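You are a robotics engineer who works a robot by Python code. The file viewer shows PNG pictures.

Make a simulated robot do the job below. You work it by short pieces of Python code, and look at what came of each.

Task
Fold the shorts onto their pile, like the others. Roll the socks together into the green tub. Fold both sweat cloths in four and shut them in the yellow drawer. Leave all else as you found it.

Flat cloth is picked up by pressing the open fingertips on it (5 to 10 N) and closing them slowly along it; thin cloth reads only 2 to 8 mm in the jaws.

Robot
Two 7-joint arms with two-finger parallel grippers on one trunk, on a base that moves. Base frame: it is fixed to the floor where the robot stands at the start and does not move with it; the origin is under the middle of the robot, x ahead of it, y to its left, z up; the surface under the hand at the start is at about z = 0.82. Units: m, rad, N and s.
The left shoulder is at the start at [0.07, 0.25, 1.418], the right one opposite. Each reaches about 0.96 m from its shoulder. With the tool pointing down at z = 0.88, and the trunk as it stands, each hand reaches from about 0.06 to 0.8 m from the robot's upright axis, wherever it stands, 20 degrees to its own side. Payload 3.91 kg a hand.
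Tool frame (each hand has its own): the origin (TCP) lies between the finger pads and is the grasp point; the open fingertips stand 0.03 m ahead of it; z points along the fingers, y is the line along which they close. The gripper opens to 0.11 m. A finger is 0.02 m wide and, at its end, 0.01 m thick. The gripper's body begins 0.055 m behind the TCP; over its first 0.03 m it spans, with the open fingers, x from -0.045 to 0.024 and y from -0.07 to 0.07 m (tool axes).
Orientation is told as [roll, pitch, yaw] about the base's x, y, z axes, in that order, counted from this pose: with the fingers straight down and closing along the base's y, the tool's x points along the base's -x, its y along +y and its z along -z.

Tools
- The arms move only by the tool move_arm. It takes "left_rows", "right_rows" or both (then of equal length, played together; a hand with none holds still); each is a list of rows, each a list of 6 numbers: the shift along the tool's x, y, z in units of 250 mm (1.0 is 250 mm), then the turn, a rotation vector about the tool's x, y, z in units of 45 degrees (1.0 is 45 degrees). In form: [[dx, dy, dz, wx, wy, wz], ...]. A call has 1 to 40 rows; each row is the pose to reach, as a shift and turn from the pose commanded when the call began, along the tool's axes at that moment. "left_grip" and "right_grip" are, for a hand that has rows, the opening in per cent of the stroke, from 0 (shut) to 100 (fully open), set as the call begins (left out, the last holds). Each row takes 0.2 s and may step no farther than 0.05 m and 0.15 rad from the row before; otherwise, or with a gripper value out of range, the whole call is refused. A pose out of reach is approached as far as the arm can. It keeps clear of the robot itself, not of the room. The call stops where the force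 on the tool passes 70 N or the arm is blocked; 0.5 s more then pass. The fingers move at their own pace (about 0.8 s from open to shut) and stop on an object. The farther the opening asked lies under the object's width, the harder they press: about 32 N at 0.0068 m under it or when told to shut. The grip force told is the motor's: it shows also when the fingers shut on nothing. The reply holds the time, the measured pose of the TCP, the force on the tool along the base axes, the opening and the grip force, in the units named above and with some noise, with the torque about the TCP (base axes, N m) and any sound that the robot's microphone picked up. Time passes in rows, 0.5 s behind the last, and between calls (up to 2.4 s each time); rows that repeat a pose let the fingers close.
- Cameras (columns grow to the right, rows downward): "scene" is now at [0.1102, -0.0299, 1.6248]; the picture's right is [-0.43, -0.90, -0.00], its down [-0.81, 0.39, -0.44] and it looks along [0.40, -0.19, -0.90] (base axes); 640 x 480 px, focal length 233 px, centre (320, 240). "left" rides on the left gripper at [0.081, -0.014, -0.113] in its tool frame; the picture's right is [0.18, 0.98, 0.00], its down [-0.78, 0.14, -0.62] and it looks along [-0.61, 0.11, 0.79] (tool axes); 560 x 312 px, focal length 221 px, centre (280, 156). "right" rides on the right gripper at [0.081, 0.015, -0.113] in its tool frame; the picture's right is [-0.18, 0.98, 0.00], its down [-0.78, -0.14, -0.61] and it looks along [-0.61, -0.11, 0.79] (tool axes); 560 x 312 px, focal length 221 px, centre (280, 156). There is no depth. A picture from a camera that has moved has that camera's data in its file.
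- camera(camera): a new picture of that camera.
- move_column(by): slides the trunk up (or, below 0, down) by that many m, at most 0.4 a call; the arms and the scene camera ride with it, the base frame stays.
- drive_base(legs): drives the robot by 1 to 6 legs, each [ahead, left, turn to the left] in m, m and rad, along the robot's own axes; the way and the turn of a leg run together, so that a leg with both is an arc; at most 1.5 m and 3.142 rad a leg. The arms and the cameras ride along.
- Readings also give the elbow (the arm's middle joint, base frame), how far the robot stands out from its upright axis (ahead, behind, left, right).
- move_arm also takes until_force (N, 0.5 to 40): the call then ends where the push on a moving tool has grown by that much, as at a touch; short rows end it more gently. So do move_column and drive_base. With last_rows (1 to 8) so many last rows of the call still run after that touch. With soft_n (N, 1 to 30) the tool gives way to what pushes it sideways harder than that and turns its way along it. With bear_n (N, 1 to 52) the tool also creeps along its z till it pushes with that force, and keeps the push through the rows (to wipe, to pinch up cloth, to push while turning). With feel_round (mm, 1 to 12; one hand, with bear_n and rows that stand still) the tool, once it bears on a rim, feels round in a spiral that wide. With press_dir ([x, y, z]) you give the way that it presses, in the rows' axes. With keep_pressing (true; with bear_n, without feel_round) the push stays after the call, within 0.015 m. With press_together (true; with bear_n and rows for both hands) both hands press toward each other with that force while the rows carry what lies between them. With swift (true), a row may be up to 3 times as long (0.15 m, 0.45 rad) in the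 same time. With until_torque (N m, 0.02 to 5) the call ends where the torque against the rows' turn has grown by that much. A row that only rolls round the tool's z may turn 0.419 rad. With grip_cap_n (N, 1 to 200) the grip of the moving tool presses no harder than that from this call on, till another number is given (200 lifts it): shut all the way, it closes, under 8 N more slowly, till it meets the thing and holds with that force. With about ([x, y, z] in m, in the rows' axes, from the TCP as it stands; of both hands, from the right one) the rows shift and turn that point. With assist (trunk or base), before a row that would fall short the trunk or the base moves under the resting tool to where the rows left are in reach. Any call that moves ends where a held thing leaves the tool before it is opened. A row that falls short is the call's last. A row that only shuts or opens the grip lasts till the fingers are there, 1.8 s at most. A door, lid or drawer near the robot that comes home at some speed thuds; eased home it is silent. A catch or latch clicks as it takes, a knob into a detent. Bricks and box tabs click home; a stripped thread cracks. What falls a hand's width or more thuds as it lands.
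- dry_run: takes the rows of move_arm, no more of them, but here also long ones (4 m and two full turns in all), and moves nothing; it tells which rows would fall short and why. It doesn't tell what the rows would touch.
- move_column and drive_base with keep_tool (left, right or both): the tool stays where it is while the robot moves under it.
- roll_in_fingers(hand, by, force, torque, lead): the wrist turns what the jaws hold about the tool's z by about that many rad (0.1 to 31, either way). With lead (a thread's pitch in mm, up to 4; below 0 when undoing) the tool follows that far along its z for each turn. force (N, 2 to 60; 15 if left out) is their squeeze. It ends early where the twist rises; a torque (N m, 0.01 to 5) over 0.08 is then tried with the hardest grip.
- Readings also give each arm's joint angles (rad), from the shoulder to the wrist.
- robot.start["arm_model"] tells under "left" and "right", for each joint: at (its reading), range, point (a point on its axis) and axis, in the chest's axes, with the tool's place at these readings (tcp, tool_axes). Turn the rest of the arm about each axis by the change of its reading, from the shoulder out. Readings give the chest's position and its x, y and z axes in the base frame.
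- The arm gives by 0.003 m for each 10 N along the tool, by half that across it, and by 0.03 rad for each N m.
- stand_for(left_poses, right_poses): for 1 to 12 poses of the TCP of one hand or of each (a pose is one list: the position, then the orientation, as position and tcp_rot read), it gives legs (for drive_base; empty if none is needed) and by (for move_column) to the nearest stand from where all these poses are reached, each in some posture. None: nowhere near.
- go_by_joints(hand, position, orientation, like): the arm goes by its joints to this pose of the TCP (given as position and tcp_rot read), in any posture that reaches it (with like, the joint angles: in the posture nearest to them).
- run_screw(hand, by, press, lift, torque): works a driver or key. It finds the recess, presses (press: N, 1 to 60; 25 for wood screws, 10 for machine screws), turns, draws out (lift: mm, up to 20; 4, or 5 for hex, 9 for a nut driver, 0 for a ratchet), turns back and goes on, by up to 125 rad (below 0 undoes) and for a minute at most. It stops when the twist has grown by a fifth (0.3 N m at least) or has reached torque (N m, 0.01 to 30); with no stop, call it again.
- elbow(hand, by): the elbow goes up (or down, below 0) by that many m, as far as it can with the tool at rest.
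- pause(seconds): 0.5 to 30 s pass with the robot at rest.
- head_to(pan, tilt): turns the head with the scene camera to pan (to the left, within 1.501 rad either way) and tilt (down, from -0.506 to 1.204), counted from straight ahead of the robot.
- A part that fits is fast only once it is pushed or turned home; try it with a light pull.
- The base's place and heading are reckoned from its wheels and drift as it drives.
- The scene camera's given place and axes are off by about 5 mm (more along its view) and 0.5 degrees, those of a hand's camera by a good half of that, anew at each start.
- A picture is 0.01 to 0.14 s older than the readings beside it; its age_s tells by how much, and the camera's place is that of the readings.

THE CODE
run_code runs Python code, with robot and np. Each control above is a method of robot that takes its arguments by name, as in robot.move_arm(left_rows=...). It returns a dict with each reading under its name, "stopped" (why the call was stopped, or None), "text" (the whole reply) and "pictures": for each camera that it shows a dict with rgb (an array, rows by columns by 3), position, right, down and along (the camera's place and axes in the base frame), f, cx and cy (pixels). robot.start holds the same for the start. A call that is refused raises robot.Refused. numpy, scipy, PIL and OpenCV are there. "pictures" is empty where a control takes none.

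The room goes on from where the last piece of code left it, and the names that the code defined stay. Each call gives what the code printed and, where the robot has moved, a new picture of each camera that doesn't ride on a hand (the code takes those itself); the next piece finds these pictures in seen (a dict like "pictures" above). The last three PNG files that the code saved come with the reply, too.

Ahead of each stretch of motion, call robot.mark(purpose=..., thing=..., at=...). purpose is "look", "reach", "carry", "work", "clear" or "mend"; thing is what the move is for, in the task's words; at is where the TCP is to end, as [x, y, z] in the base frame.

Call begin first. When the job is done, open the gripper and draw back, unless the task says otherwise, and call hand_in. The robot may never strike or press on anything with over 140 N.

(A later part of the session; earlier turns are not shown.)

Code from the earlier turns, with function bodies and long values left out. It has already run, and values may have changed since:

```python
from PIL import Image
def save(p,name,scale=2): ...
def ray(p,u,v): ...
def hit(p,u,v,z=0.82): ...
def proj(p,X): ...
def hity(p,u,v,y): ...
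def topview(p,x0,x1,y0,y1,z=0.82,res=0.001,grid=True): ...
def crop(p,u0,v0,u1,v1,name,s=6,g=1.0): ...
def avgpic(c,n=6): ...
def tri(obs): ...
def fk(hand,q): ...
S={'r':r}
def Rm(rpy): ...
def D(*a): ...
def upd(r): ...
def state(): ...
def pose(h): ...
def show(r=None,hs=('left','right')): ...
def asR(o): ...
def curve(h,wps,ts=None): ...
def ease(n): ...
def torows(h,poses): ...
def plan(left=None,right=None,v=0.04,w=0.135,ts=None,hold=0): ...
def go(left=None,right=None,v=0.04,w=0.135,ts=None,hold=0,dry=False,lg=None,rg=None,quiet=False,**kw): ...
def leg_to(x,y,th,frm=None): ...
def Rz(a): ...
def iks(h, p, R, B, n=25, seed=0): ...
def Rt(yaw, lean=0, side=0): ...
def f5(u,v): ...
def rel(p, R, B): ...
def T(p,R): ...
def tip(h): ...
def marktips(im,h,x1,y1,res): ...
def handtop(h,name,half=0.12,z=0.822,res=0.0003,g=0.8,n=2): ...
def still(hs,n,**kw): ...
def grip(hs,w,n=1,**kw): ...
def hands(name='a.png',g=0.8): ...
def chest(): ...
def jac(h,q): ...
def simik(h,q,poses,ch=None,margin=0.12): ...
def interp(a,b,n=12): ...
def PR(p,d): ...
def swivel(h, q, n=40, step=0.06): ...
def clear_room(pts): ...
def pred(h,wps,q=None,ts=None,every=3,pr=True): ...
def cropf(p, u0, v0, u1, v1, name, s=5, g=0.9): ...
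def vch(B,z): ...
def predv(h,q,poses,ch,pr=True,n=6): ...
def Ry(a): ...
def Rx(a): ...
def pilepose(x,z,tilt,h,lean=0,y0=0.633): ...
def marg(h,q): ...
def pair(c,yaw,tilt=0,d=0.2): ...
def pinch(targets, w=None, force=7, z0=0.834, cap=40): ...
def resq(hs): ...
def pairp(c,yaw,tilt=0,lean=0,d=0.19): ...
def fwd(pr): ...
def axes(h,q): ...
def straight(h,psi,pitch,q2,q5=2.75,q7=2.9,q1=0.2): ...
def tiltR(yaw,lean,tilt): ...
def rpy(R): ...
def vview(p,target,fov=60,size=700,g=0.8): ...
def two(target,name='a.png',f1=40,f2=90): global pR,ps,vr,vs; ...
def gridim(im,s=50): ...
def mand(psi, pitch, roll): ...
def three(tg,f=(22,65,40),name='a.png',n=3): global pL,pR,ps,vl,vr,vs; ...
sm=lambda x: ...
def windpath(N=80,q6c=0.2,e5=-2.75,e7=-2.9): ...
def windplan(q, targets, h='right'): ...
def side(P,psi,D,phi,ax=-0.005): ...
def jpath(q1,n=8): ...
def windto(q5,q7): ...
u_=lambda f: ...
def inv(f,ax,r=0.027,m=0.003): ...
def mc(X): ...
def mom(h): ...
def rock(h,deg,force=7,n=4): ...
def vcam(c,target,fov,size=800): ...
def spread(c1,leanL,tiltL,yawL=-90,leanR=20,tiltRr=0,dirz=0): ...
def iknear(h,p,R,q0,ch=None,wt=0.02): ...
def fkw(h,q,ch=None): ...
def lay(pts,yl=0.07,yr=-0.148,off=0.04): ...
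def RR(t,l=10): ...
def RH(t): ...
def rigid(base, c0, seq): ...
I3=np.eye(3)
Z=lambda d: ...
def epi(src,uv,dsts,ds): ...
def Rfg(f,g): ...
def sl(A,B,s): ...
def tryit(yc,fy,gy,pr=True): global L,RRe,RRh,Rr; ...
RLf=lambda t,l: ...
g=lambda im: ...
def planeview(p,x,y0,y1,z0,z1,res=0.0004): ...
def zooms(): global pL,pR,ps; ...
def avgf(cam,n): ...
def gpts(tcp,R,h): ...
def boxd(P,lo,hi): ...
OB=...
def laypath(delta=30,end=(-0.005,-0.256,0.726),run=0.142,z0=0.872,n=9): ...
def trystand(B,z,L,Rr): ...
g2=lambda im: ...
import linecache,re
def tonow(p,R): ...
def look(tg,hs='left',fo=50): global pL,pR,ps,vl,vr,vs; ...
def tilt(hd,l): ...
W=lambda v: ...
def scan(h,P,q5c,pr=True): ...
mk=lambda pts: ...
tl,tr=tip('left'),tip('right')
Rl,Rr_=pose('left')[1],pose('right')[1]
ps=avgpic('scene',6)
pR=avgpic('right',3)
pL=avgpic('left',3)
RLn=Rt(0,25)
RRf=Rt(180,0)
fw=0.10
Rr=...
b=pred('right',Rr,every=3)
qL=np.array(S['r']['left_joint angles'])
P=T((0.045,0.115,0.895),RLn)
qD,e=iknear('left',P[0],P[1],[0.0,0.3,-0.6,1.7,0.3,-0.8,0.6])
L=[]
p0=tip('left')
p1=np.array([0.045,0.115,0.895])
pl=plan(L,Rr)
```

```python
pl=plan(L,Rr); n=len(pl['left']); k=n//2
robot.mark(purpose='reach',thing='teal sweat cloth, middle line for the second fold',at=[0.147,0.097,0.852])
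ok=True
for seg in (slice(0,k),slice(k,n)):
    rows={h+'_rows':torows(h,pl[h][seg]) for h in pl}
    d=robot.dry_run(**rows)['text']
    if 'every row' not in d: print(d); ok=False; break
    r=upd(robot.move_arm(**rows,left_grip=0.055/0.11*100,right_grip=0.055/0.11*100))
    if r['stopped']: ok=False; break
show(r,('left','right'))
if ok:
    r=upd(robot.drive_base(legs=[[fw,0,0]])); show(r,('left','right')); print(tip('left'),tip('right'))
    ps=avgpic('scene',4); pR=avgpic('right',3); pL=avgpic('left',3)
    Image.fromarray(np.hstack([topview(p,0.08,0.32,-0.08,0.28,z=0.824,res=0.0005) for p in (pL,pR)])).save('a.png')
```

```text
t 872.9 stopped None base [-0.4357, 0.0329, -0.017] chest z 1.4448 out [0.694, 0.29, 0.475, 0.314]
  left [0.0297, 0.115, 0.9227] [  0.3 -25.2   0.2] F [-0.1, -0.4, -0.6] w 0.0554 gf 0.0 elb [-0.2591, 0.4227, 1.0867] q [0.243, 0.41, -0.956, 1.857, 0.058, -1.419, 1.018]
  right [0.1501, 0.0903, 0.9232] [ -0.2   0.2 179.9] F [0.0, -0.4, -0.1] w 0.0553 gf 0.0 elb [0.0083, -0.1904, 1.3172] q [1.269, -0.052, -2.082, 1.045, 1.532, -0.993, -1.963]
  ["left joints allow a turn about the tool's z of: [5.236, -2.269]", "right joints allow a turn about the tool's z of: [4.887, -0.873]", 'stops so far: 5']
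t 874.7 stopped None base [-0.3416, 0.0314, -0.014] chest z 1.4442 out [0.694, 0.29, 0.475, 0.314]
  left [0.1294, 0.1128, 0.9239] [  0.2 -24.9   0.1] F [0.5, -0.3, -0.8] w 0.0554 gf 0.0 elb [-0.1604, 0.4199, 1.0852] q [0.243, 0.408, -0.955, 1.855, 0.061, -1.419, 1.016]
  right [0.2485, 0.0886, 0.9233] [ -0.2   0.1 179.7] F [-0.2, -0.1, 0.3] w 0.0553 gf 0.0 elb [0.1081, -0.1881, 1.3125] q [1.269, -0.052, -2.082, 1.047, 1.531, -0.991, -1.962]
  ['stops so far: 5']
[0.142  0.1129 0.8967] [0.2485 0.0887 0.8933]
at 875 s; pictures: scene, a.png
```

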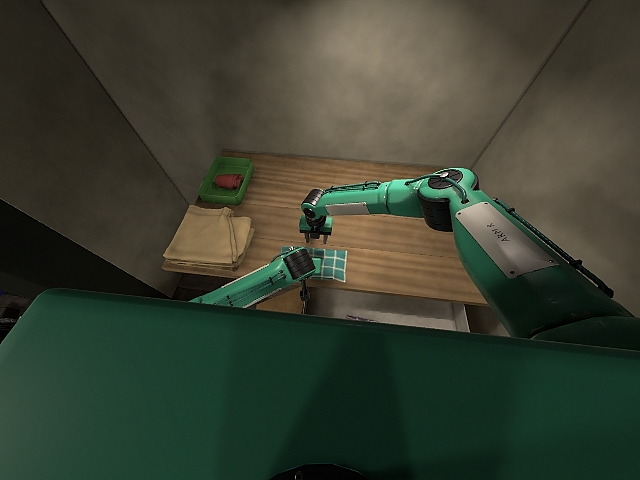

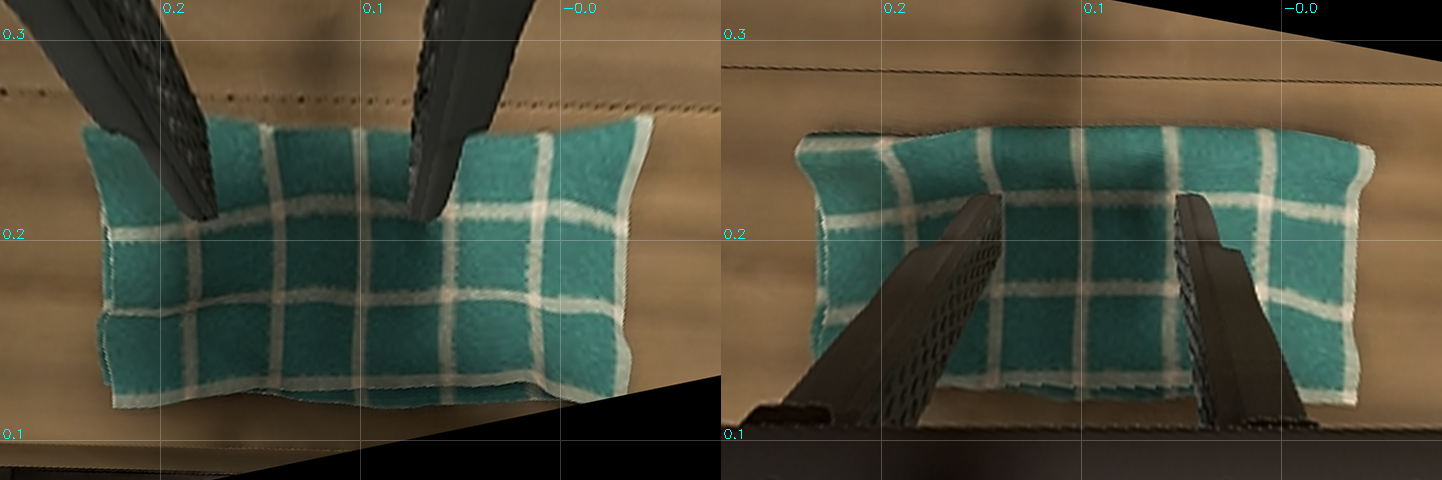

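```python
L=[T((0.152,0.103,0.868),RLn),T((0.158,0.098,0.838),RLn)]; Rr=[T((0.245,0.096,0.864),RRf),T((0.243,0.098,0.835),RRf)]
d=go(left=L,right=Rr,dry=True)
if 'every row' in d['text']:
    robot.mark(purpose='reach',thing='teal sweat cloth, middle line for the second fold',at=[0.243,0.098,0.852])
    r=go(left=L,right=Rr,v=0.02,quiet=True)
    if not r['stopped']:
        r=still(('left','right'),9,bear_n=7.5); show(r,['left','right'])
        for h in ('left','right'): print(h,tip(h).round(4),mom(h))
pR=avgpic('right',2); pL=avgpic('left',2)
Image.fromarray(np.hstack([g(pL['rgb']),g(pR['rgb'])])).resize((1904,530)).save('a.png')
```

```text
2 rows: every row is in reach
t 878.3 stopped None base [-0.3419, 0.0314, -0.014] chest z 1.4444 out [0.687, 0.29, 0.444, 0.317]
  left [0.1522, 0.0971, 0.852] [  0.  -25.2   0.1] F [-1.7, 0.4, 7.3] w 0.0554 gf 0.1 elb [-0.1547, 0.3865, 1.076] q [0.255, 0.323, -0.969, 1.599, 0.021, -1.234, 1.012]
  right [0.241, 0.1007, 0.8516] [  -0.2   -0.1 -179.9] F [-0.5, -1.3, 9.1] w 0.0553 gf 0.5 elb [0.0752, -0.1536, 1.2547] q [1.101, -0.148, -2.072, 0.782, 1.504, -0.953, -2.089]
  ["left joints allow a turn about the tool's z of: [5.236, -2.094]", "right joints allow a turn about the tool's z of: [5.061, -0.873]", 'stops so far: 5']
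left [0.165  0.0971 0.8248] (array([ 0.021,  0.047, -0.004]), array([-1.7,  0.4,  7.3]), 'offset along tool y: -0.003')
right [0.241  0.1008 0.8216] (array([-0.072, -0.005,  0.02 ]), array([-0.5, -1.3,  9.1]), 'offset along tool y: 0.008')
at 878 s; pictures: scene, a.png
```

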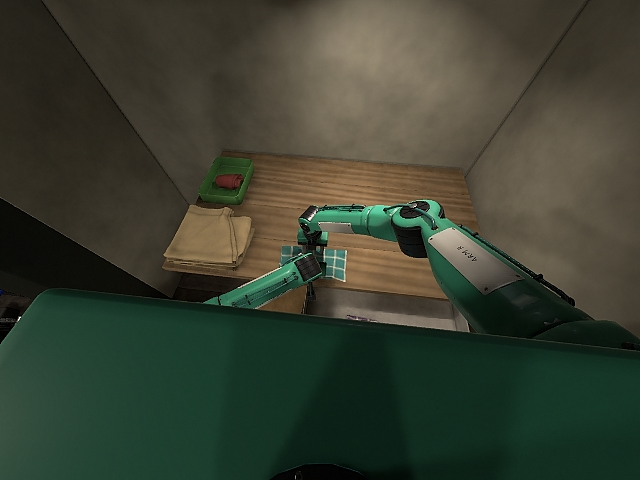

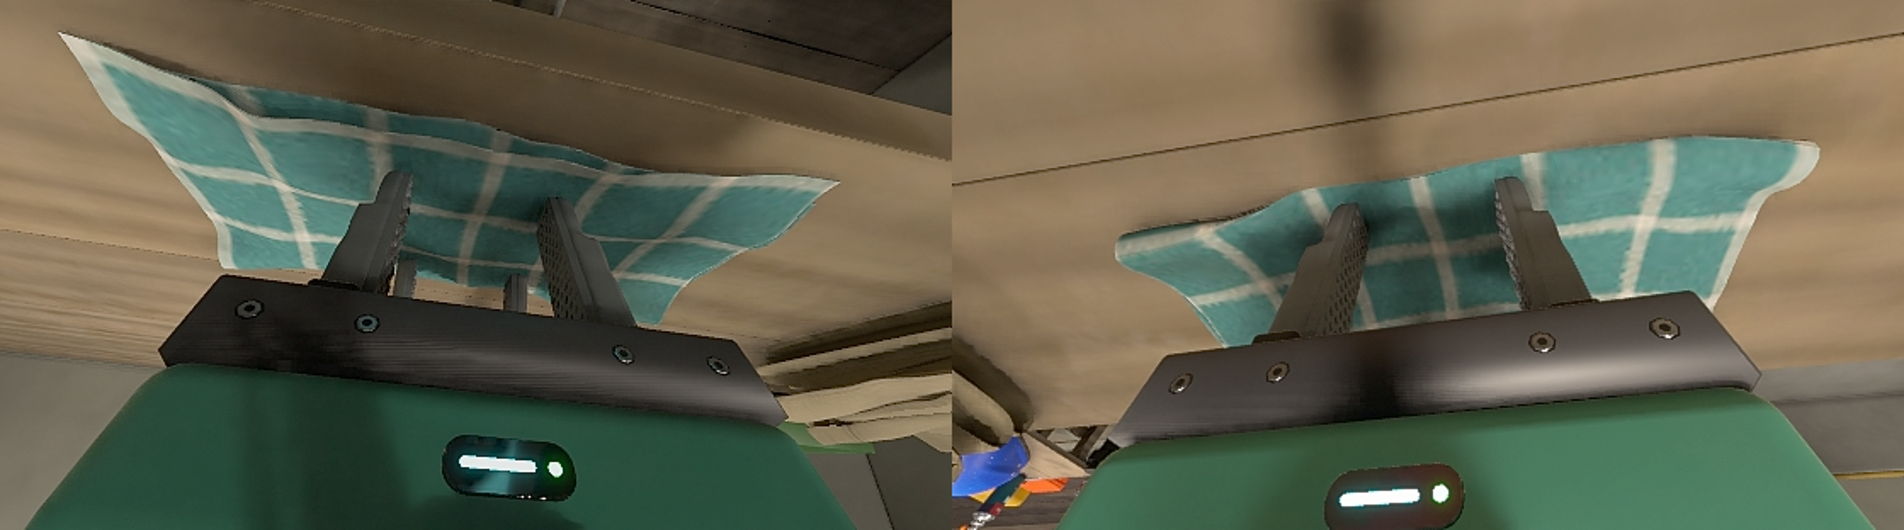

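```python
robot.mark(purpose='work',thing='teal sweat cloth, second fold',at=[0.241,0.1,0.852])
r=grip(('left','right'),0,n=8,bear_n=7.5,grip_cap_n=40); show(r,['left','right'])
pR=avgpic('right',2); pL=avgpic('left',3)
Image.fromarray(np.hstack([g(pL['rgb']),g(pR['rgb'])])).resize((1904,530)).save('a.png')
Image.fromarray(np.hstack([vview(pL,tip('left')+[-0.02,0,0],40,size=800,g=0.55)['rgb'],vview(pR,tip('right'),40,size=800,g=0.55)['rgb']])).save('b.png')
```

```text
t 884.9 stopped None base [-0.3418, 0.0314, -0.014] chest z 1.4445 out [0.687, 0.29, 0.444, 0.317]
  left [0.1536, 0.0961, 0.853] [  0.1 -25.6  -0.2] F [0.0, -1.6, 8.0] w 0.0038 gf 3.0 elb [-0.1547, 0.3865, 1.076] q [0.255, 0.323, -0.967, 1.599, 0.017, -1.23, 1.009]
  right [0.2411, 0.101, 0.8516] [   0.1    0.2 -179.9] F [0.9, 0.0, 9.8] w 0.009 gf 32.1 elb [0.0752, -0.1536, 1.2547] q [1.1, -0.147, -2.07, 0.785, 1.496, -0.953, -2.084]
  ["left joints allow a turn about the tool's z of: [5.236, -2.094]", "right joints allow a turn about the tool's z of: [5.061, -0.873]", 'stops so far: 5']
at 885 s; pictures: scene, a.png, b.png
```

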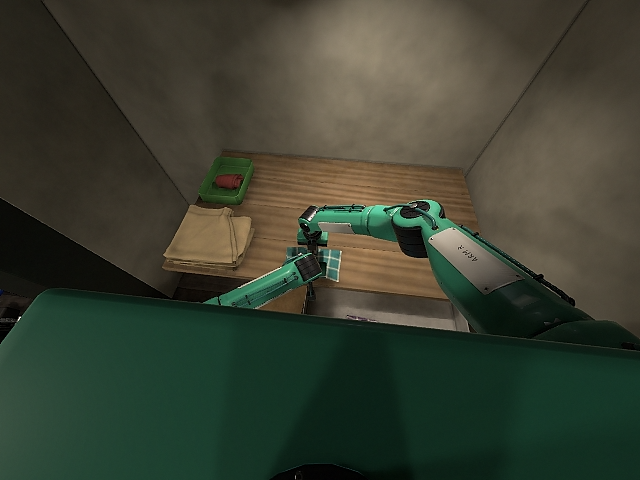

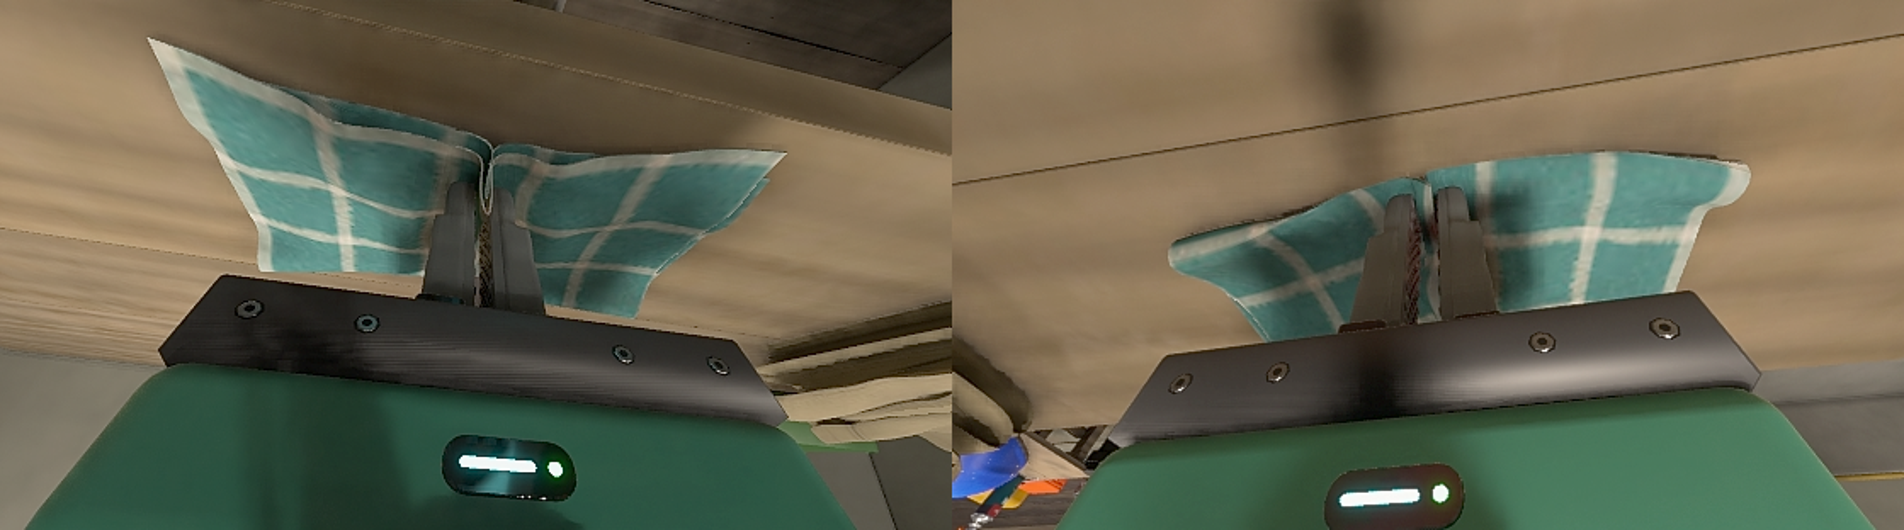

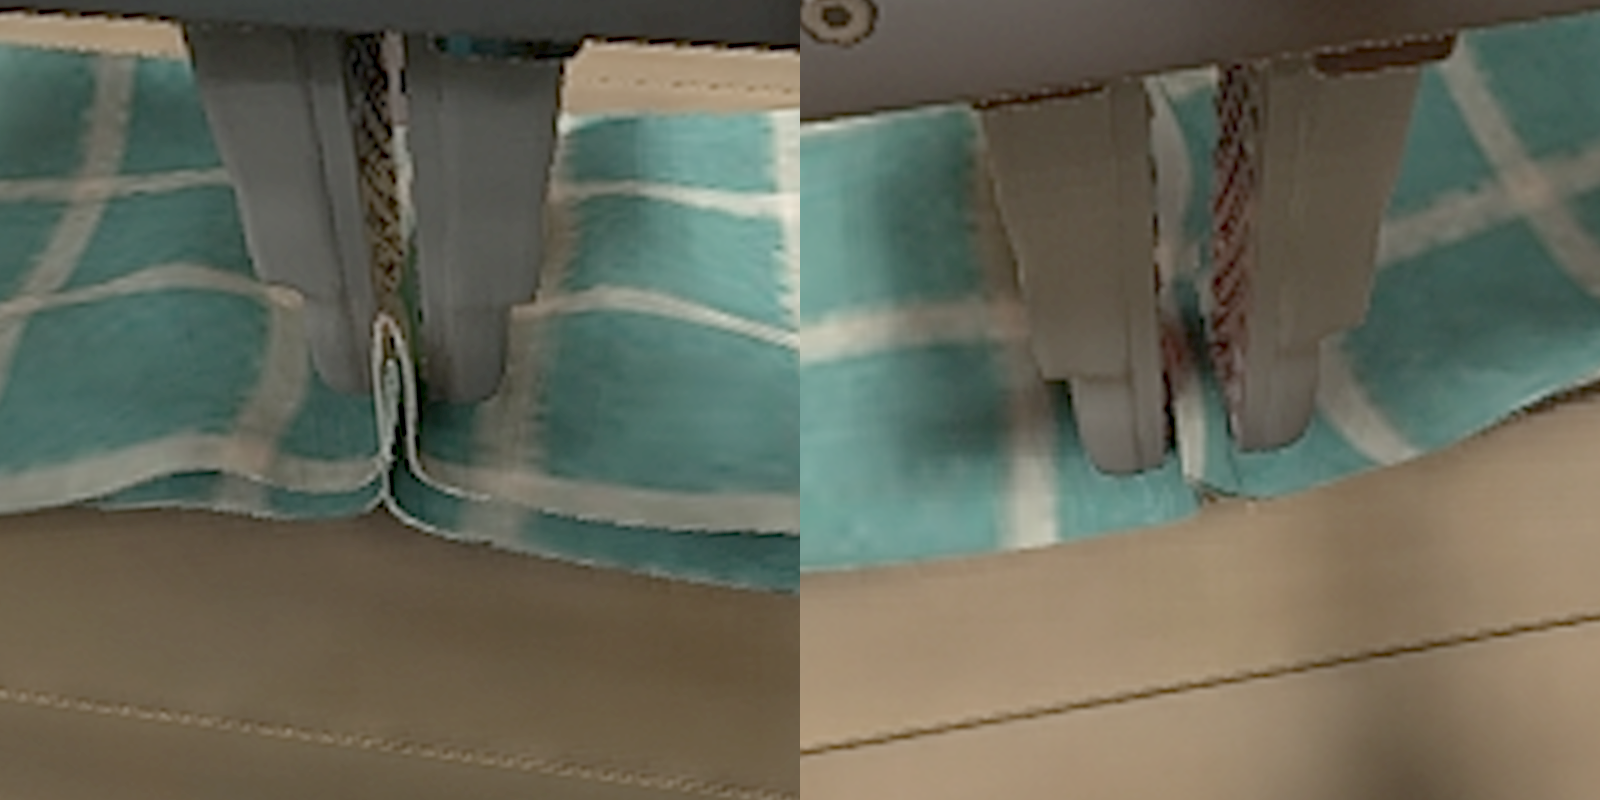

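```python
r=grip(('left','right'),0,n=3,bear_n=5,grip_cap_n=200); show(r,['left','right'])
pR=avgpic('right',2); pL=avgpic('left',3)
Image.fromarray(np.hstack([vview(pL,tip('left')+[-0.02,0,0],40,size=800,g=0.55)['rgb'],vview(pR,tip('right'),40,size=800,g=0.55)['rgb']])).save('b.png')
```

```text
t 885.9 stopped None base [-0.3418, 0.0314, -0.014] chest z 1.4452 out [0.687, 0.29, 0.445, 0.316]
  left [0.1535, 0.096, 0.853] [ -0.2 -25.3  -0.1] F [0.9, -0.9, 7.3] w 0.003 gf 32.1 elb [-0.1552, 0.3859, 1.0734] q [0.253, 0.323, -0.965, 1.6, 0.021, -1.229, 1.007]
  right [0.2409, 0.101, 0.8517] [   0.1    0.1 -179.9] F [-0.4, -0.3, 4.3] w 0.0089 gf 32.3 elb [0.0749, -0.1531, 1.2589] q [1.101, -0.145, -2.07, 0.792, 1.494, -0.953, -2.08]
  ["left joints allow a turn about the tool's z of: [5.236, -2.094]", "right joints allow a turn about the tool's z of: [5.061, -0.873]", 'stops so far: 5']
at 886 s; pictures: scene, b.png
```

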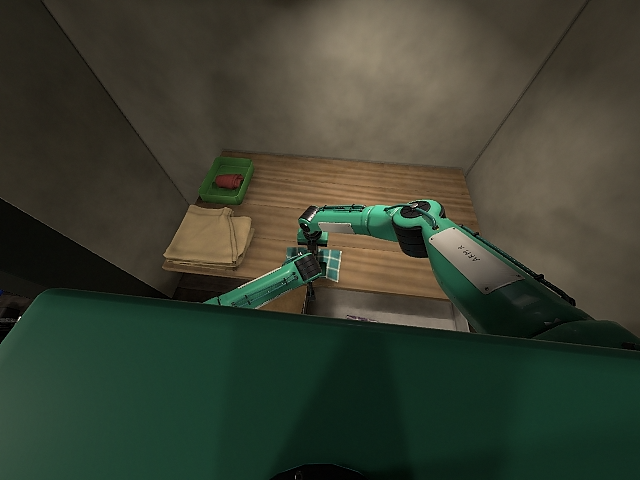

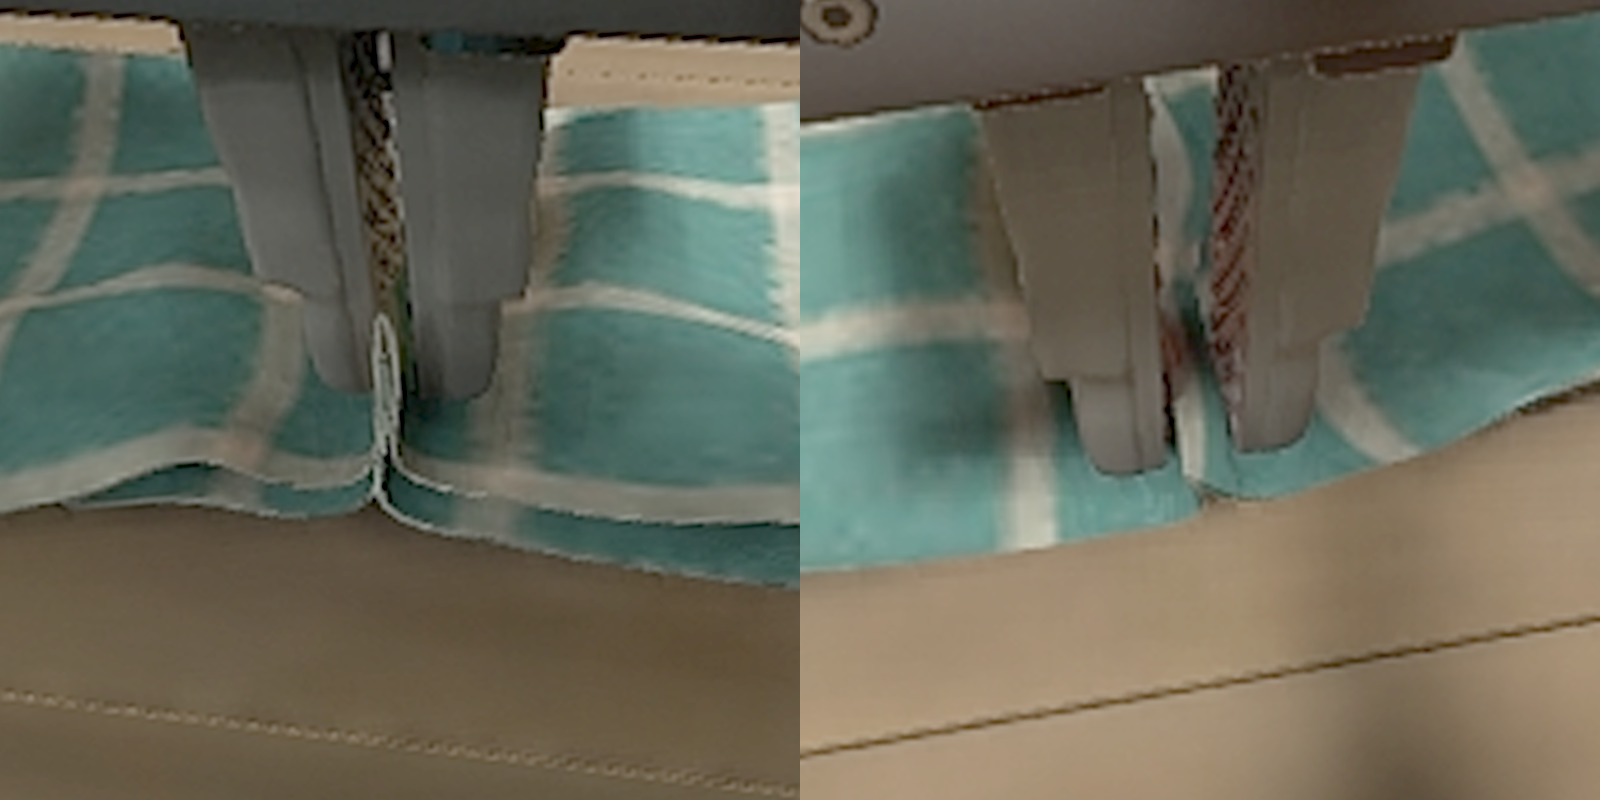

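```python
base={h:(tip(h).copy(),pose(h)[1].copy()) for h in ('left','right')}; c0=(base['left'][0]+base['right'][0])/2; print(c0)
L,Rr=rigid(base,c0,[(c0+[0,0,0.012],I3),(c0+[0,0,0.05],I3)])
robot.mark(purpose='work',thing='teal sweat cloth, second fold',at=[0.24,0.1,1.0])
r=go(left=L,right=Rr,v=0.012)
pR=avgpic('right',1); pL=avgpic('left',1)
Image.fromarray(np.hstack([vview(pL,tip('left')+[-0.02,0,-0.02],55,size=800,g=0.55)['rgb'],vview(pR,tip('right')-[0,0,0.02],55,size=800,g=0.55)['rgb']])).save('b.png')
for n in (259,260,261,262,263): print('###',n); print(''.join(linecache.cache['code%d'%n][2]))
```

```text
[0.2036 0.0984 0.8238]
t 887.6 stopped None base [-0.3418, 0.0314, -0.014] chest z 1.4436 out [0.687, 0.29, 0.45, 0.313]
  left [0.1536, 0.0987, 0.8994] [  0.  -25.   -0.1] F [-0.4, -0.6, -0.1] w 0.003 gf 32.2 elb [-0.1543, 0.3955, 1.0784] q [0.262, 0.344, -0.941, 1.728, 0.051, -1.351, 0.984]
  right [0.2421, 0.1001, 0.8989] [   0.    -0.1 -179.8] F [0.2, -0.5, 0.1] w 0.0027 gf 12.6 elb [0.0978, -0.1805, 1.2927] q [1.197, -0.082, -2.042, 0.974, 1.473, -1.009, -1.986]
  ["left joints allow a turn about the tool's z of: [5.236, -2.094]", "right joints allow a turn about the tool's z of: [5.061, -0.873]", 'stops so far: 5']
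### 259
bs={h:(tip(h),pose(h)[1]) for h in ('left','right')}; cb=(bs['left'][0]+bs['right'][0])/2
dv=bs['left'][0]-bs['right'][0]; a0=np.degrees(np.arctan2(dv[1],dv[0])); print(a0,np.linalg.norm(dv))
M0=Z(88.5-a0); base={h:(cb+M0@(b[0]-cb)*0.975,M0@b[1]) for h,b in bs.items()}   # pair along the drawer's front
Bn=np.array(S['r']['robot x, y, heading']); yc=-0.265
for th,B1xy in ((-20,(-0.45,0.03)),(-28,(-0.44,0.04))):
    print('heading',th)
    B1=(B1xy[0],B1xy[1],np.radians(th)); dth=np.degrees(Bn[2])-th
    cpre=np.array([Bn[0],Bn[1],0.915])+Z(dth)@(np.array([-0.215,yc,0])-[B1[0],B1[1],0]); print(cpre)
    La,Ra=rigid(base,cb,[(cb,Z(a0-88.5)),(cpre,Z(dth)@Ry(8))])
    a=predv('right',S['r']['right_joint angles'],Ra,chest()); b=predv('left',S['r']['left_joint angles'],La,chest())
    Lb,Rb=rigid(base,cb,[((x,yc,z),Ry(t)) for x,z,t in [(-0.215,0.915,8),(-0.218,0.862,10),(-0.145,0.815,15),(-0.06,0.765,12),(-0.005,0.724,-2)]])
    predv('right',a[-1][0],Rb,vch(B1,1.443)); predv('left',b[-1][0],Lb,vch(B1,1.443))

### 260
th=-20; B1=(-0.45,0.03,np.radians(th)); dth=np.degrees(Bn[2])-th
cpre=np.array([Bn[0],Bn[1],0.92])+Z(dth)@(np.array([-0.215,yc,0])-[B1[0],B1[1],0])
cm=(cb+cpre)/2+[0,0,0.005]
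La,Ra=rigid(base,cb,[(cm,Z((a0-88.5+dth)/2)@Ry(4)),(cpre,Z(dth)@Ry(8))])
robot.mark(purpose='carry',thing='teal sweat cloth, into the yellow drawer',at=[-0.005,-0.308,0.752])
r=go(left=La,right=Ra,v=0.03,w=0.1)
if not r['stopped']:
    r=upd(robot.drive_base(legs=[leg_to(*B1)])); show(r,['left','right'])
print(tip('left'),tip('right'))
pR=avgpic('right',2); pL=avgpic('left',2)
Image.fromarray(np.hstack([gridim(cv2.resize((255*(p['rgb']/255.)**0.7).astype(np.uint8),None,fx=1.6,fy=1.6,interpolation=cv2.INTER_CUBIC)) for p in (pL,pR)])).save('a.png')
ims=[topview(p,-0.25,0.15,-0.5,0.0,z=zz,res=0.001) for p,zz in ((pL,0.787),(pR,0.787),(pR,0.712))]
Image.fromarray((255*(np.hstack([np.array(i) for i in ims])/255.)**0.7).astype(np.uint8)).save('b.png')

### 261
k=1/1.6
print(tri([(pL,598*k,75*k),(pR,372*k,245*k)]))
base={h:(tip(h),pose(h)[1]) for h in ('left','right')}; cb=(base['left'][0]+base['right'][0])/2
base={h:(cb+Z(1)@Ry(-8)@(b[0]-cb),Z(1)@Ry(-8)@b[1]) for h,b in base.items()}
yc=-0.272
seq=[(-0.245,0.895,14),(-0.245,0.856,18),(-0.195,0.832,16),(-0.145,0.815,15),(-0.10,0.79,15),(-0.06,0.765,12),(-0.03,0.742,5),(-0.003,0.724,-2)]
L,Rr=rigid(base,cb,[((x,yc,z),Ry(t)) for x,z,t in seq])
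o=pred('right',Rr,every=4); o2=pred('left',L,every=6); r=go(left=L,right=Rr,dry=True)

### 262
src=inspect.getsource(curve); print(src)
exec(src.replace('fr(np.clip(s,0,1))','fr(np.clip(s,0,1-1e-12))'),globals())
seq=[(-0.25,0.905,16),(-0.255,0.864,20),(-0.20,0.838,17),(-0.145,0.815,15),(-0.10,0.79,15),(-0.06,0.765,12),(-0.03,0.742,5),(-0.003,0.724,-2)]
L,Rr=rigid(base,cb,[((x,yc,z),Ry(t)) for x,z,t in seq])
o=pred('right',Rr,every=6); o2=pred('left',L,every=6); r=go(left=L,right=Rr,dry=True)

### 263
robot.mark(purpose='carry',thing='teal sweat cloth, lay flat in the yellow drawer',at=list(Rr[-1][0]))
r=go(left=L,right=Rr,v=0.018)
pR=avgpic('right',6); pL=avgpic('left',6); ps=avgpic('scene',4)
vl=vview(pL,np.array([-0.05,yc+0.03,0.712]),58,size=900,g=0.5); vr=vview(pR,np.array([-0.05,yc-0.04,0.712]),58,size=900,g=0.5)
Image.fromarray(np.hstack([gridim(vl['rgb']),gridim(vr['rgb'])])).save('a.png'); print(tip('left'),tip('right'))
at 888 s; pictures: scene, b.png
```

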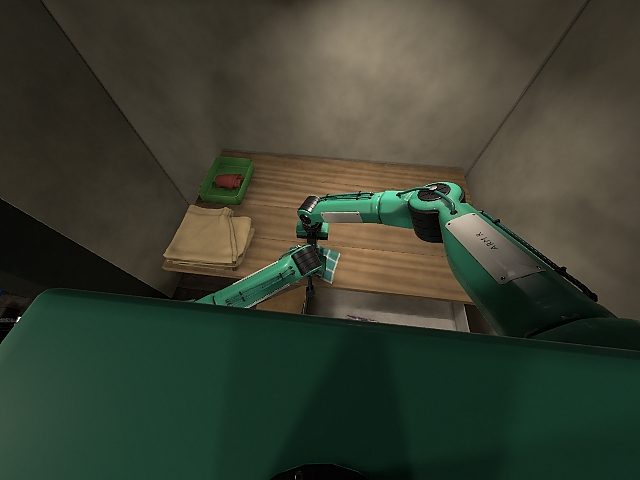

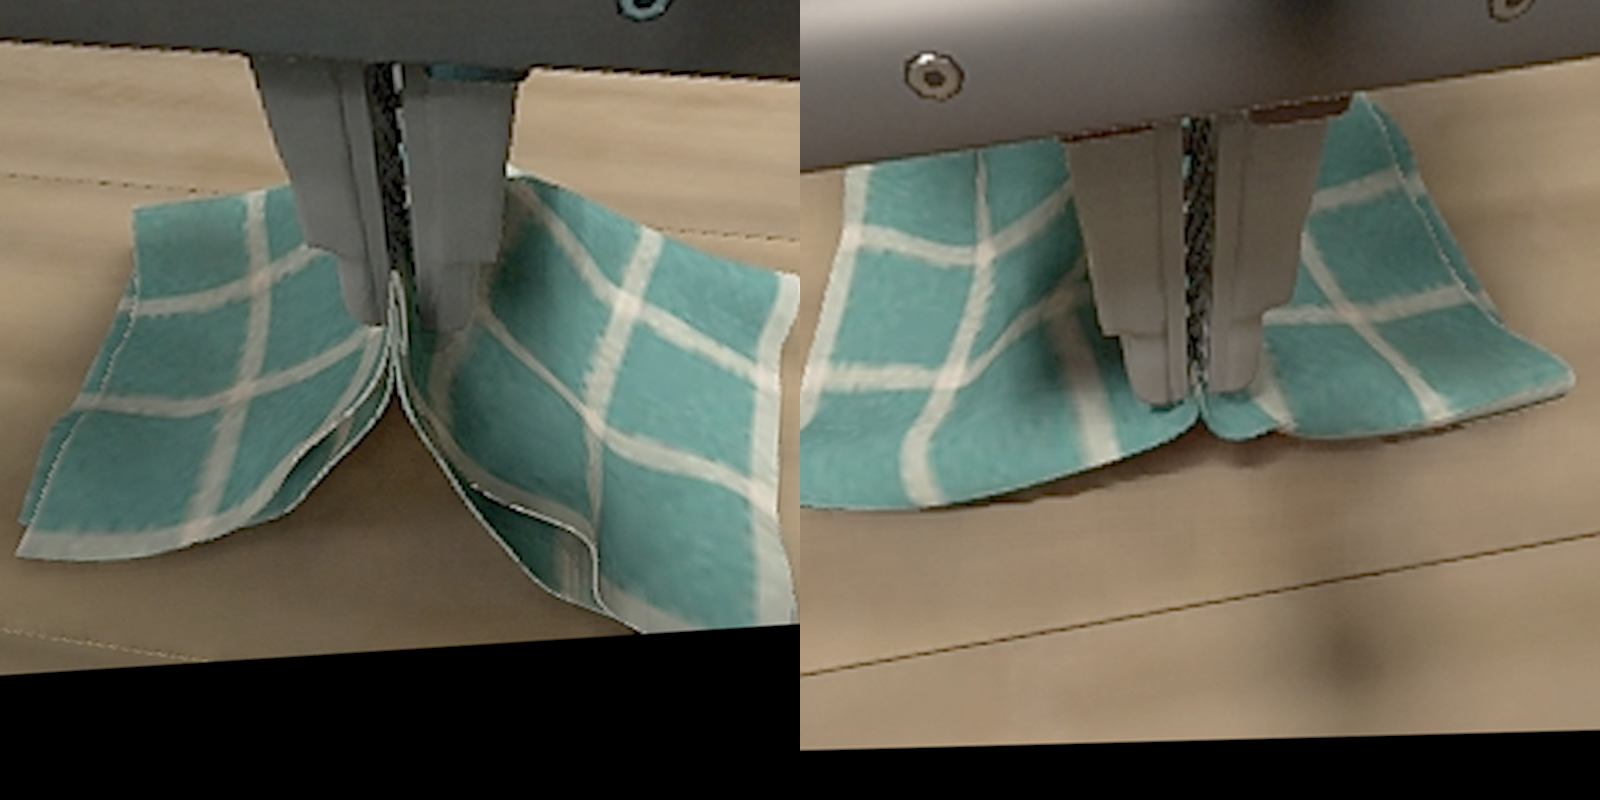

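```python
base={h:(tip(h).copy(),pose(h)[1].copy()) for h in ('left','right')}; cb=(base['left'][0]+base['right'][0])/2; print(cb,base['left'][0]-base['right'][0])
Bn=np.array(S['r']['robot x, y, heading']); th=-22; B1=(-0.45,0.025,np.radians(th)); dth=np.degrees(Bn[2])-th; yc=-0.283
cpre=np.array([Bn[0],Bn[1],0.925])+Z(dth)@(np.array([-0.235,yc,0])-[B1[0],B1[1],0]); print(cpre,dth)
seqA=[((0.203,0.097,0.935),I3),((0.185,0.075,0.972),Z(-12)),((0.12,0.02,0.975),Z(-32))]
seqB=[((0.04,-0.08,0.96),Ry(5)@Z(-52)),(cpre,Z(dth)@Ry(12)@Z(-90))]
La,Ra=rigid(base,cb,seqA); Lb,Rb=rigid(base,cb,seqB); ch=chest()
seqC=[(-0.25,0.90,16),(-0.255,0.864,20),(-0.20,0.838,17),(-0.145,0.815,15),(-0.10,0.79,15),(-0.06,0.765,12),(-0.03,0.742,5),(-0.003,0.724,-2)]
Lc,Rc=rigid(base,cb,[((x,yc,z),Ry(t)@Z(-90)) for x,z,t in seqC])
a=predv('right',S['r']['right_joint angles'],[pose('right')]+Ra+Rb,ch); b=predv('left',S['r']['left_joint angles'],[pose('left')]+La+Lb,ch)
Lp,Rp=rigid(base,cb,[((-0.235,yc,0.925),Ry(12)@Z(-90))])
predv('right',a[-1][0],Rp+Rc,vch(B1,1.444)); _=predv('left',b[-1][0],Lp+Lc,vch(B1,1.444))
```

```text
[0.2042 0.0994 0.8706] [-0.0758 -0.0014  0.0033]
[-0.03  -0.178  0.925] 21.197859086816848
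   right [0.241 0.098 0.963] q [ 1.31 -0.02 -2.01  1.15  1.49 -1.07 -1.91] elb [ 0.11 -0.2   1.33] mingap 0.353 err 0.000 0.000
   right [0.222 0.068 1.   ] q [ 1.39  0.09 -2.01  1.36  1.47 -1.09 -1.62] elb [ 0.12 -0.24  1.36] mingap 0.311 err 0.000 0.000
   right [0.153 0.001 1.003] q [ 1.42  0.28 -2.06  1.7   1.33 -1.07 -1.08] elb [ 0.11 -0.32  1.38] mingap 0.236 err 0.000 0.000
   right [ 0.066 -0.109  0.986] q [ 1.39  0.56 -2.14  1.98  1.21 -1.04 -0.71] elb [ 0.07 -0.42  1.37] mingap 0.130 err 0.000 0.000
   right [-0.01  -0.211  0.953] q [ 1.32  0.78 -2.25  2.07  1.12 -1.06 -0.5 ] elb [ 0.01 -0.49  1.36] mingap 0.043 err 0.000 0.000
   left [0.152 0.096 0.964] q [ 0.3   0.35 -0.92  1.87  0.09 -1.52  0.97] elb [-0.14  0.4   1.08] mingap 0.676 err 0.000 0.000
   left [0.135 0.085 1.001] q [ 0.34  0.39 -0.95  1.99  0.19 -1.54  0.82] elb [-0.12  0.41  1.09] mingap 0.677 err 0.000 0.000
   left [0.077 0.046 1.004] q [ 0.34  0.42 -1.07  2.08  0.25 -1.49  0.63] elb [-0.13  0.42  1.1 ] mingap 0.669 err 0.000 0.000
   left [ 0.011 -0.041  0.991] q [ 0.38  0.29 -1.22  2.01  0.37 -1.47  0.45] elb [-0.11  0.37  1.08] mingap 0.603 err 0.000 0.000
   left [-0.043 -0.129  0.953] q [ 0.38  0.16 -1.32  1.82  0.51 -1.28  0.23] elb [-0.11  0.32  1.07] mingap 0.539 err 0.000 0.000
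   right [-0.242 -0.321  0.927] q [ 1.28  0.75 -2.26  1.99  1.18 -1.04 -0.56] elb [-0.31 -0.58  1.35] mingap -0.031 err 0.000 0.000
   right [-0.245 -0.321  0.89 ] q [ 1.21  0.69 -2.27  1.87  1.25 -1.03 -0.62] elb [-0.3  -0.56  1.32] mingap -0.022 err 0.000 0.000
   right [-0.191 -0.321  0.865] q [ 1.18  0.61 -2.22  1.72  1.29 -0.99 -0.69] elb [-0.27 -0.55  1.31] mingap -0.007 err 0.000 0.000
   right [-0.137 -0.321  0.842] q [ 1.15  0.52 -2.18  1.54  1.35 -0.96 -0.79] elb [-0.25 -0.52  1.29] mingap 0.014 err 0.000 0.000
   right [-0.092 -0.321  0.817] q [ 1.11  0.42 -2.14  1.33  1.44 -0.97 -0.92] elb [-0.23 -0.49  1.27] mingap 0.039 err 0.000 0.000
   right [-0.053 -0.321  0.793] q [ 1.06  0.35 -2.11  1.16  1.47 -0.93 -1.  ] elb [-0.22 -0.47  1.25] mingap 0.062 err 0.000 0.000
   right [-0.027 -0.321  0.77 ] q [ 1.02  0.31 -2.1   1.08  1.4  -0.81 -0.99] elb [-0.22 -0.45  1.24] mingap 0.076 err 0.000 0.000
   right [-0.003 -0.321  0.752] q [ 0.99  0.29 -2.1   1.    1.32 -0.69 -0.96] elb [-0.22 -0.44  1.22] mingap 0.087 err 0.000 0.000
   left [-0.243 -0.232  0.928] q [ 0.35  0.14 -1.32  1.73  0.58 -1.2   0.19] elb [-0.15  0.21  1.07] mingap 0.428 err 0.000 0.000
   left [-0.246 -0.232  0.891] q [ 0.33  0.14 -1.31  1.62  0.66 -1.11  0.12] elb [-0.15  0.22  1.07] mingap 0.428 err 0.000 0.000
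   left [-0.192 -0.232  0.866] q [ 0.38  0.16 -1.29  1.52  0.7  -1.05  0.02] elb [-0.13  0.22  1.08] mingap 0.428 err 0.000 0.000
   left [-0.138 -0.232  0.843] q [ 0.43  0.16 -1.27  1.4   0.77 -0.99 -0.09] elb [-0.12  0.21  1.09] mingap 0.428 err 0.000 0.000
   left [-0.093 -0.232  0.818] q [ 0.48  0.14 -1.24  1.25  0.88 -0.93 -0.23] elb [-0.1   0.2   1.09] mingap 0.428 err 0.000 0.000
   left [-0.055 -0.232  0.793] q [ 0.51  0.12 -1.23  1.11  0.91 -0.87 -0.34] elb [-0.1   0.18  1.1 ] mingap 0.428 err 0.000 0.000
   left [-0.028 -0.232  0.771] q [ 0.52  0.09 -1.25  1.02  0.81 -0.78 -0.35] elb [-0.1   0.17  1.1 ] mingap 0.428 err 0.000 0.000
   left [-0.005 -0.232  0.753] q [ 0.52  0.06 -1.27  0.93  0.7  -0.69 -0.32] elb [-0.1   0.16  1.1 ] mingap 0.428 err 0.000 0.000
at 888 s; pictures: none, as the robot has not moved
```

```python
robot.mark(purpose='work',thing='teal sweat cloth, second fold',at=[float(x) for x in Ra[-1][0]])
r=go(left=La,right=Ra,v=0.022,w=0.1)
if not r['stopped']:
    robot.mark(purpose='carry',thing='teal sweat cloth, into the yellow drawer',at=[float(x) for x in Rc[-1][0]])
    r=upd(robot.elbow(hand='right',by=-0.28)); show(r,['left','right'])
ch=chest()
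a=predv('right',S['r']['right_joint angles'],[pose('right')]+Rb,ch); _=predv('right',a[-1][0],Rp+Rc,vch(B1,1.444))
pR=avgpic('right',2); pL=avgpic('left',2)
Image.fromarray(np.hstack([g(pL['rgb']),g(pR['rgb'])])).resize((1904,530)).save('a.png')
```

```text
t 890.9 stopped None base [-0.3418, 0.0314, -0.014] chest z 1.4443 out [0.577, 0.29, 0.479, 0.415]
  left [0.0774, 0.0456, 1.0035] [ -0.2 -25.1 -32.1] F [-0.3, 0.0, -0.8] w 0.003 gf 32.3 elb [-0.1283, 0.4243, 1.0982] q [0.344, 0.428, -1.075, 2.082, 0.257, -1.478, 0.637]
  right [0.1496, -0.0002, 1.0032] [ -0.2  -0.1 147.9] F [0.3, -0.8, -0.7] w 0.0025 gf 13.2 elb [0.1101, -0.3189, 1.3803] q [1.435, 0.269, -2.084, 1.709, 1.335, -1.049, -1.061]
  ["left joints allow a turn about the tool's z of: [2.967, -2.269]", "right joints allow a turn about the tool's z of: [5.061, -1.92]", 'stops so far: 5']
t 893.5 stopped None base [-0.3418, 0.0314, -0.014] chest z 1.4443 out [0.577, 0.29, 0.479, 0.379]
  left [0.0774, 0.0456, 1.0034] [ -0.1 -25.1 -32. ] F [-0.2, 0.4, -0.5] w 0.003 gf 32.1 elb [-0.1291, 0.4234, 1.0957] q [0.344, 0.428, -1.075, 2.08, 0.258, -1.477, 0.635]
  right [0.1497, 0.0001, 1.0037] [ -0.1  -0.2 147.9] F [0.8, 0.1, -0.6] w 0.0025 gf 13.1 elb [-0.076, -0.2837, 1.1034] q [0.492, 0.176, -0.874, 1.705, 0.508, -1.871, -1.655]
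  ['stops so far: 5']
   right [ 0.066 -0.109  0.986] q [ 0.29  0.44 -0.78  1.97  0.6  -1.89 -1.34] elb [-0.16 -0.38  1.1 ] mingap 0.136 err 0.000 0.000
   right [-0.01  -0.211  0.953] q [ 0.05  0.64 -0.65  2.07  0.62 -1.86 -1.15] elb [-0.24 -0.45  1.12] mingap 0.100 err 0.000 0.000
   right [-0.242 -0.321  0.927] q [ 0.05  0.63 -0.67  1.99  0.63 -1.86 -1.17] elb [-0.54 -0.45  1.12] mingap 0.099 err 0.000 0.000
   right [-0.245 -0.321  0.89 ] q [ 0.06  0.6  -0.7   1.87  0.61 -1.84 -1.2 ] elb [-0.53 -0.44  1.11] mingap 0.104 err 0.000 0.000
   right [-0.191 -0.321  0.865] q [ 0.15  0.51 -0.73  1.72  0.58 -1.77 -1.25] elb [-0.49 -0.43  1.1 ] mingap 0.115 err 0.000 0.000
   right [-0.137 -0.321  0.842] q [ 0.24  0.43 -0.75  1.54  0.55 -1.7  -1.3 ] elb [-0.44 -0.41  1.09] mingap 0.130 err 0.000 0.000
   right [-0.092 -0.321  0.817] q [ 0.33  0.33 -0.77  1.33  0.54 -1.63 -1.35] elb [-0.4  -0.39  1.09] mingap 0.147 err 0.000 0.000
   right [-0.053 -0.321  0.793] q [ 0.39  0.26 -0.78  1.16  0.52 -1.52 -1.4 ] elb [-0.36 -0.38  1.09] mingap 0.165 err 0.000 0.000
   right [-0.027 -0.321  0.77 ] q [ 0.4   0.23 -0.78  1.08  0.48 -1.34 -1.42] elb [-0.35 -0.37  1.09] mingap 0.180 err 0.000 0.000
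   right [-0.003 -0.321  0.752] q [ 0.41  0.21 -0.77  1.01  0.45 -1.18 -1.44] elb [-0.35 -0.36  1.09] mingap 0.190 err 0.000 0.000
at 894 s; pictures: scene, a.png
```

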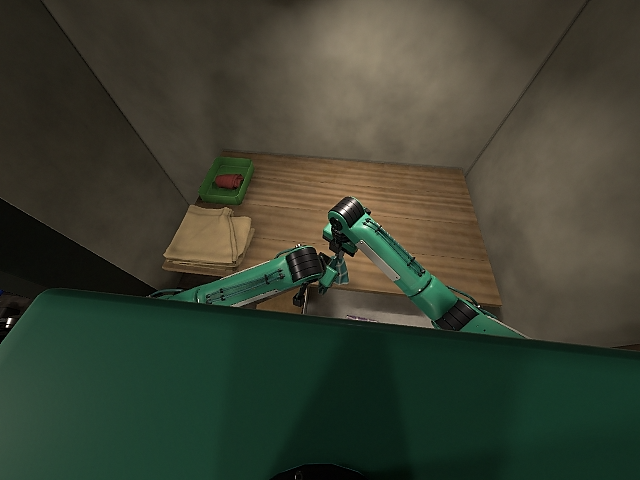

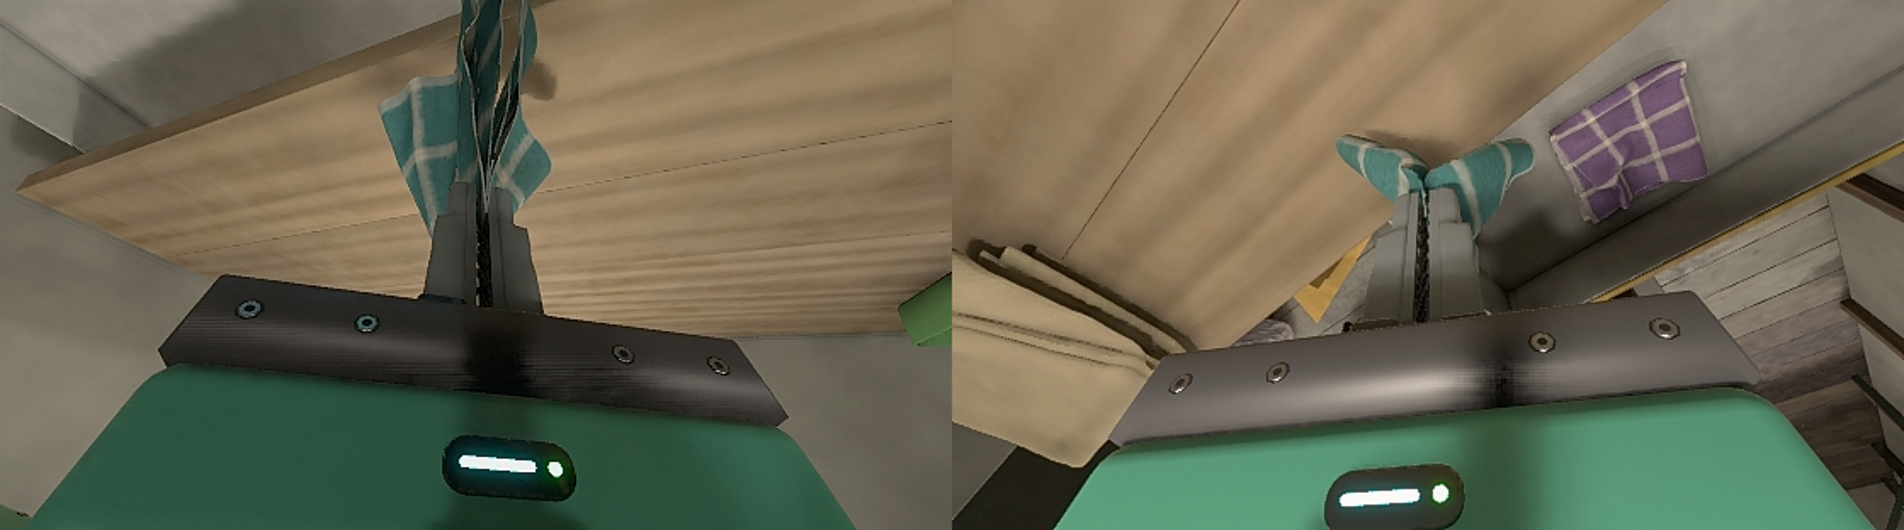

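```python
robot.mark(purpose='carry',thing='teal sweat cloth, into the yellow drawer',at=[float(x) for x in Rc[-1][0]])
r=go(left=Lb,right=Rb,v=0.03,w=0.1,rg=0.0,grip_cap_n=200)
if not r['stopped']:
    r=upd(robot.drive_base(legs=[leg_to(*B1)])); show(r,['left','right'])
print(tip('left'),tip('right'))
pR=avgpic('right',3); pL=avgpic('left',3)
Image.fromarray(np.hstack([g(pL['rgb']),g(pR['rgb'])])).resize((1904,530)).save('a.png')
Image.fromarray(g(np.hstack([topview(p,-0.35,0.15,-0.55,0.0,z=zz,res=0.001) for p,zz in ((pL,0.787),(pR,0.787),(pR,0.712))]))).save('b.png')
```

```text
t 896.9 stopped None base [-0.3418, 0.0314, -0.014] chest z 1.4439 out [0.433, 0.29, 0.359, 0.591]
  left [-0.0433, -0.131, 0.9537] [-13.3 -24.2 -63.3] F [0.5, 0.3, -0.2] w 0.0029 gf 31.8 elb [-0.1161, 0.3192, 1.0763] q [0.372, 0.159, -1.318, 1.82, 0.518, -1.283, 0.229]
  right [-0.0077, -0.2101, 0.9556] [ 11.9   0.3 111.8] F [0.5, 0.0, -0.3] w 0.0025 gf 12.6 elb [-0.2097, -0.4809, 1.1451] q [0.182, 0.73, -0.824, 2.073, 0.717, -1.791, -1.025]
  ["left joints allow a turn about the tool's z of: [4.887, -1.92]", "right joints allow a turn about the tool's z of: [4.363, -2.269]", 'stops so far: 5']
t 899.4 stopped None base [-0.4504, 0.022, -0.392] chest z 1.4433 out [0.432, 0.29, 0.359, 0.591]
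  left [-0.2302, -0.2303, 0.9519] [-12.9 -24.2 -84.8] F [-0.2, 0.2, 0.2] w 0.0029 gf 31.7 elb [-0.1328, 0.2144, 1.0754] q [0.372, 0.159, -1.319, 1.822, 0.511, -1.283, 0.23]
  right [-0.2254, -0.3185, 0.9549] [11.8  0.1 90.4] F [0.0, -0.7, 0.2] w 0.0025 gf 13.0 elb [-0.5098, -0.4961, 1.1409] q [0.178, 0.73, -0.822, 2.075, 0.719, -1.787, -1.021]
  ['stops so far: 5']
[-0.2358 -0.2429  0.9252] [-0.2315 -0.3186  0.9255]
at 900 s; pictures: scene, a.png, b.png
```

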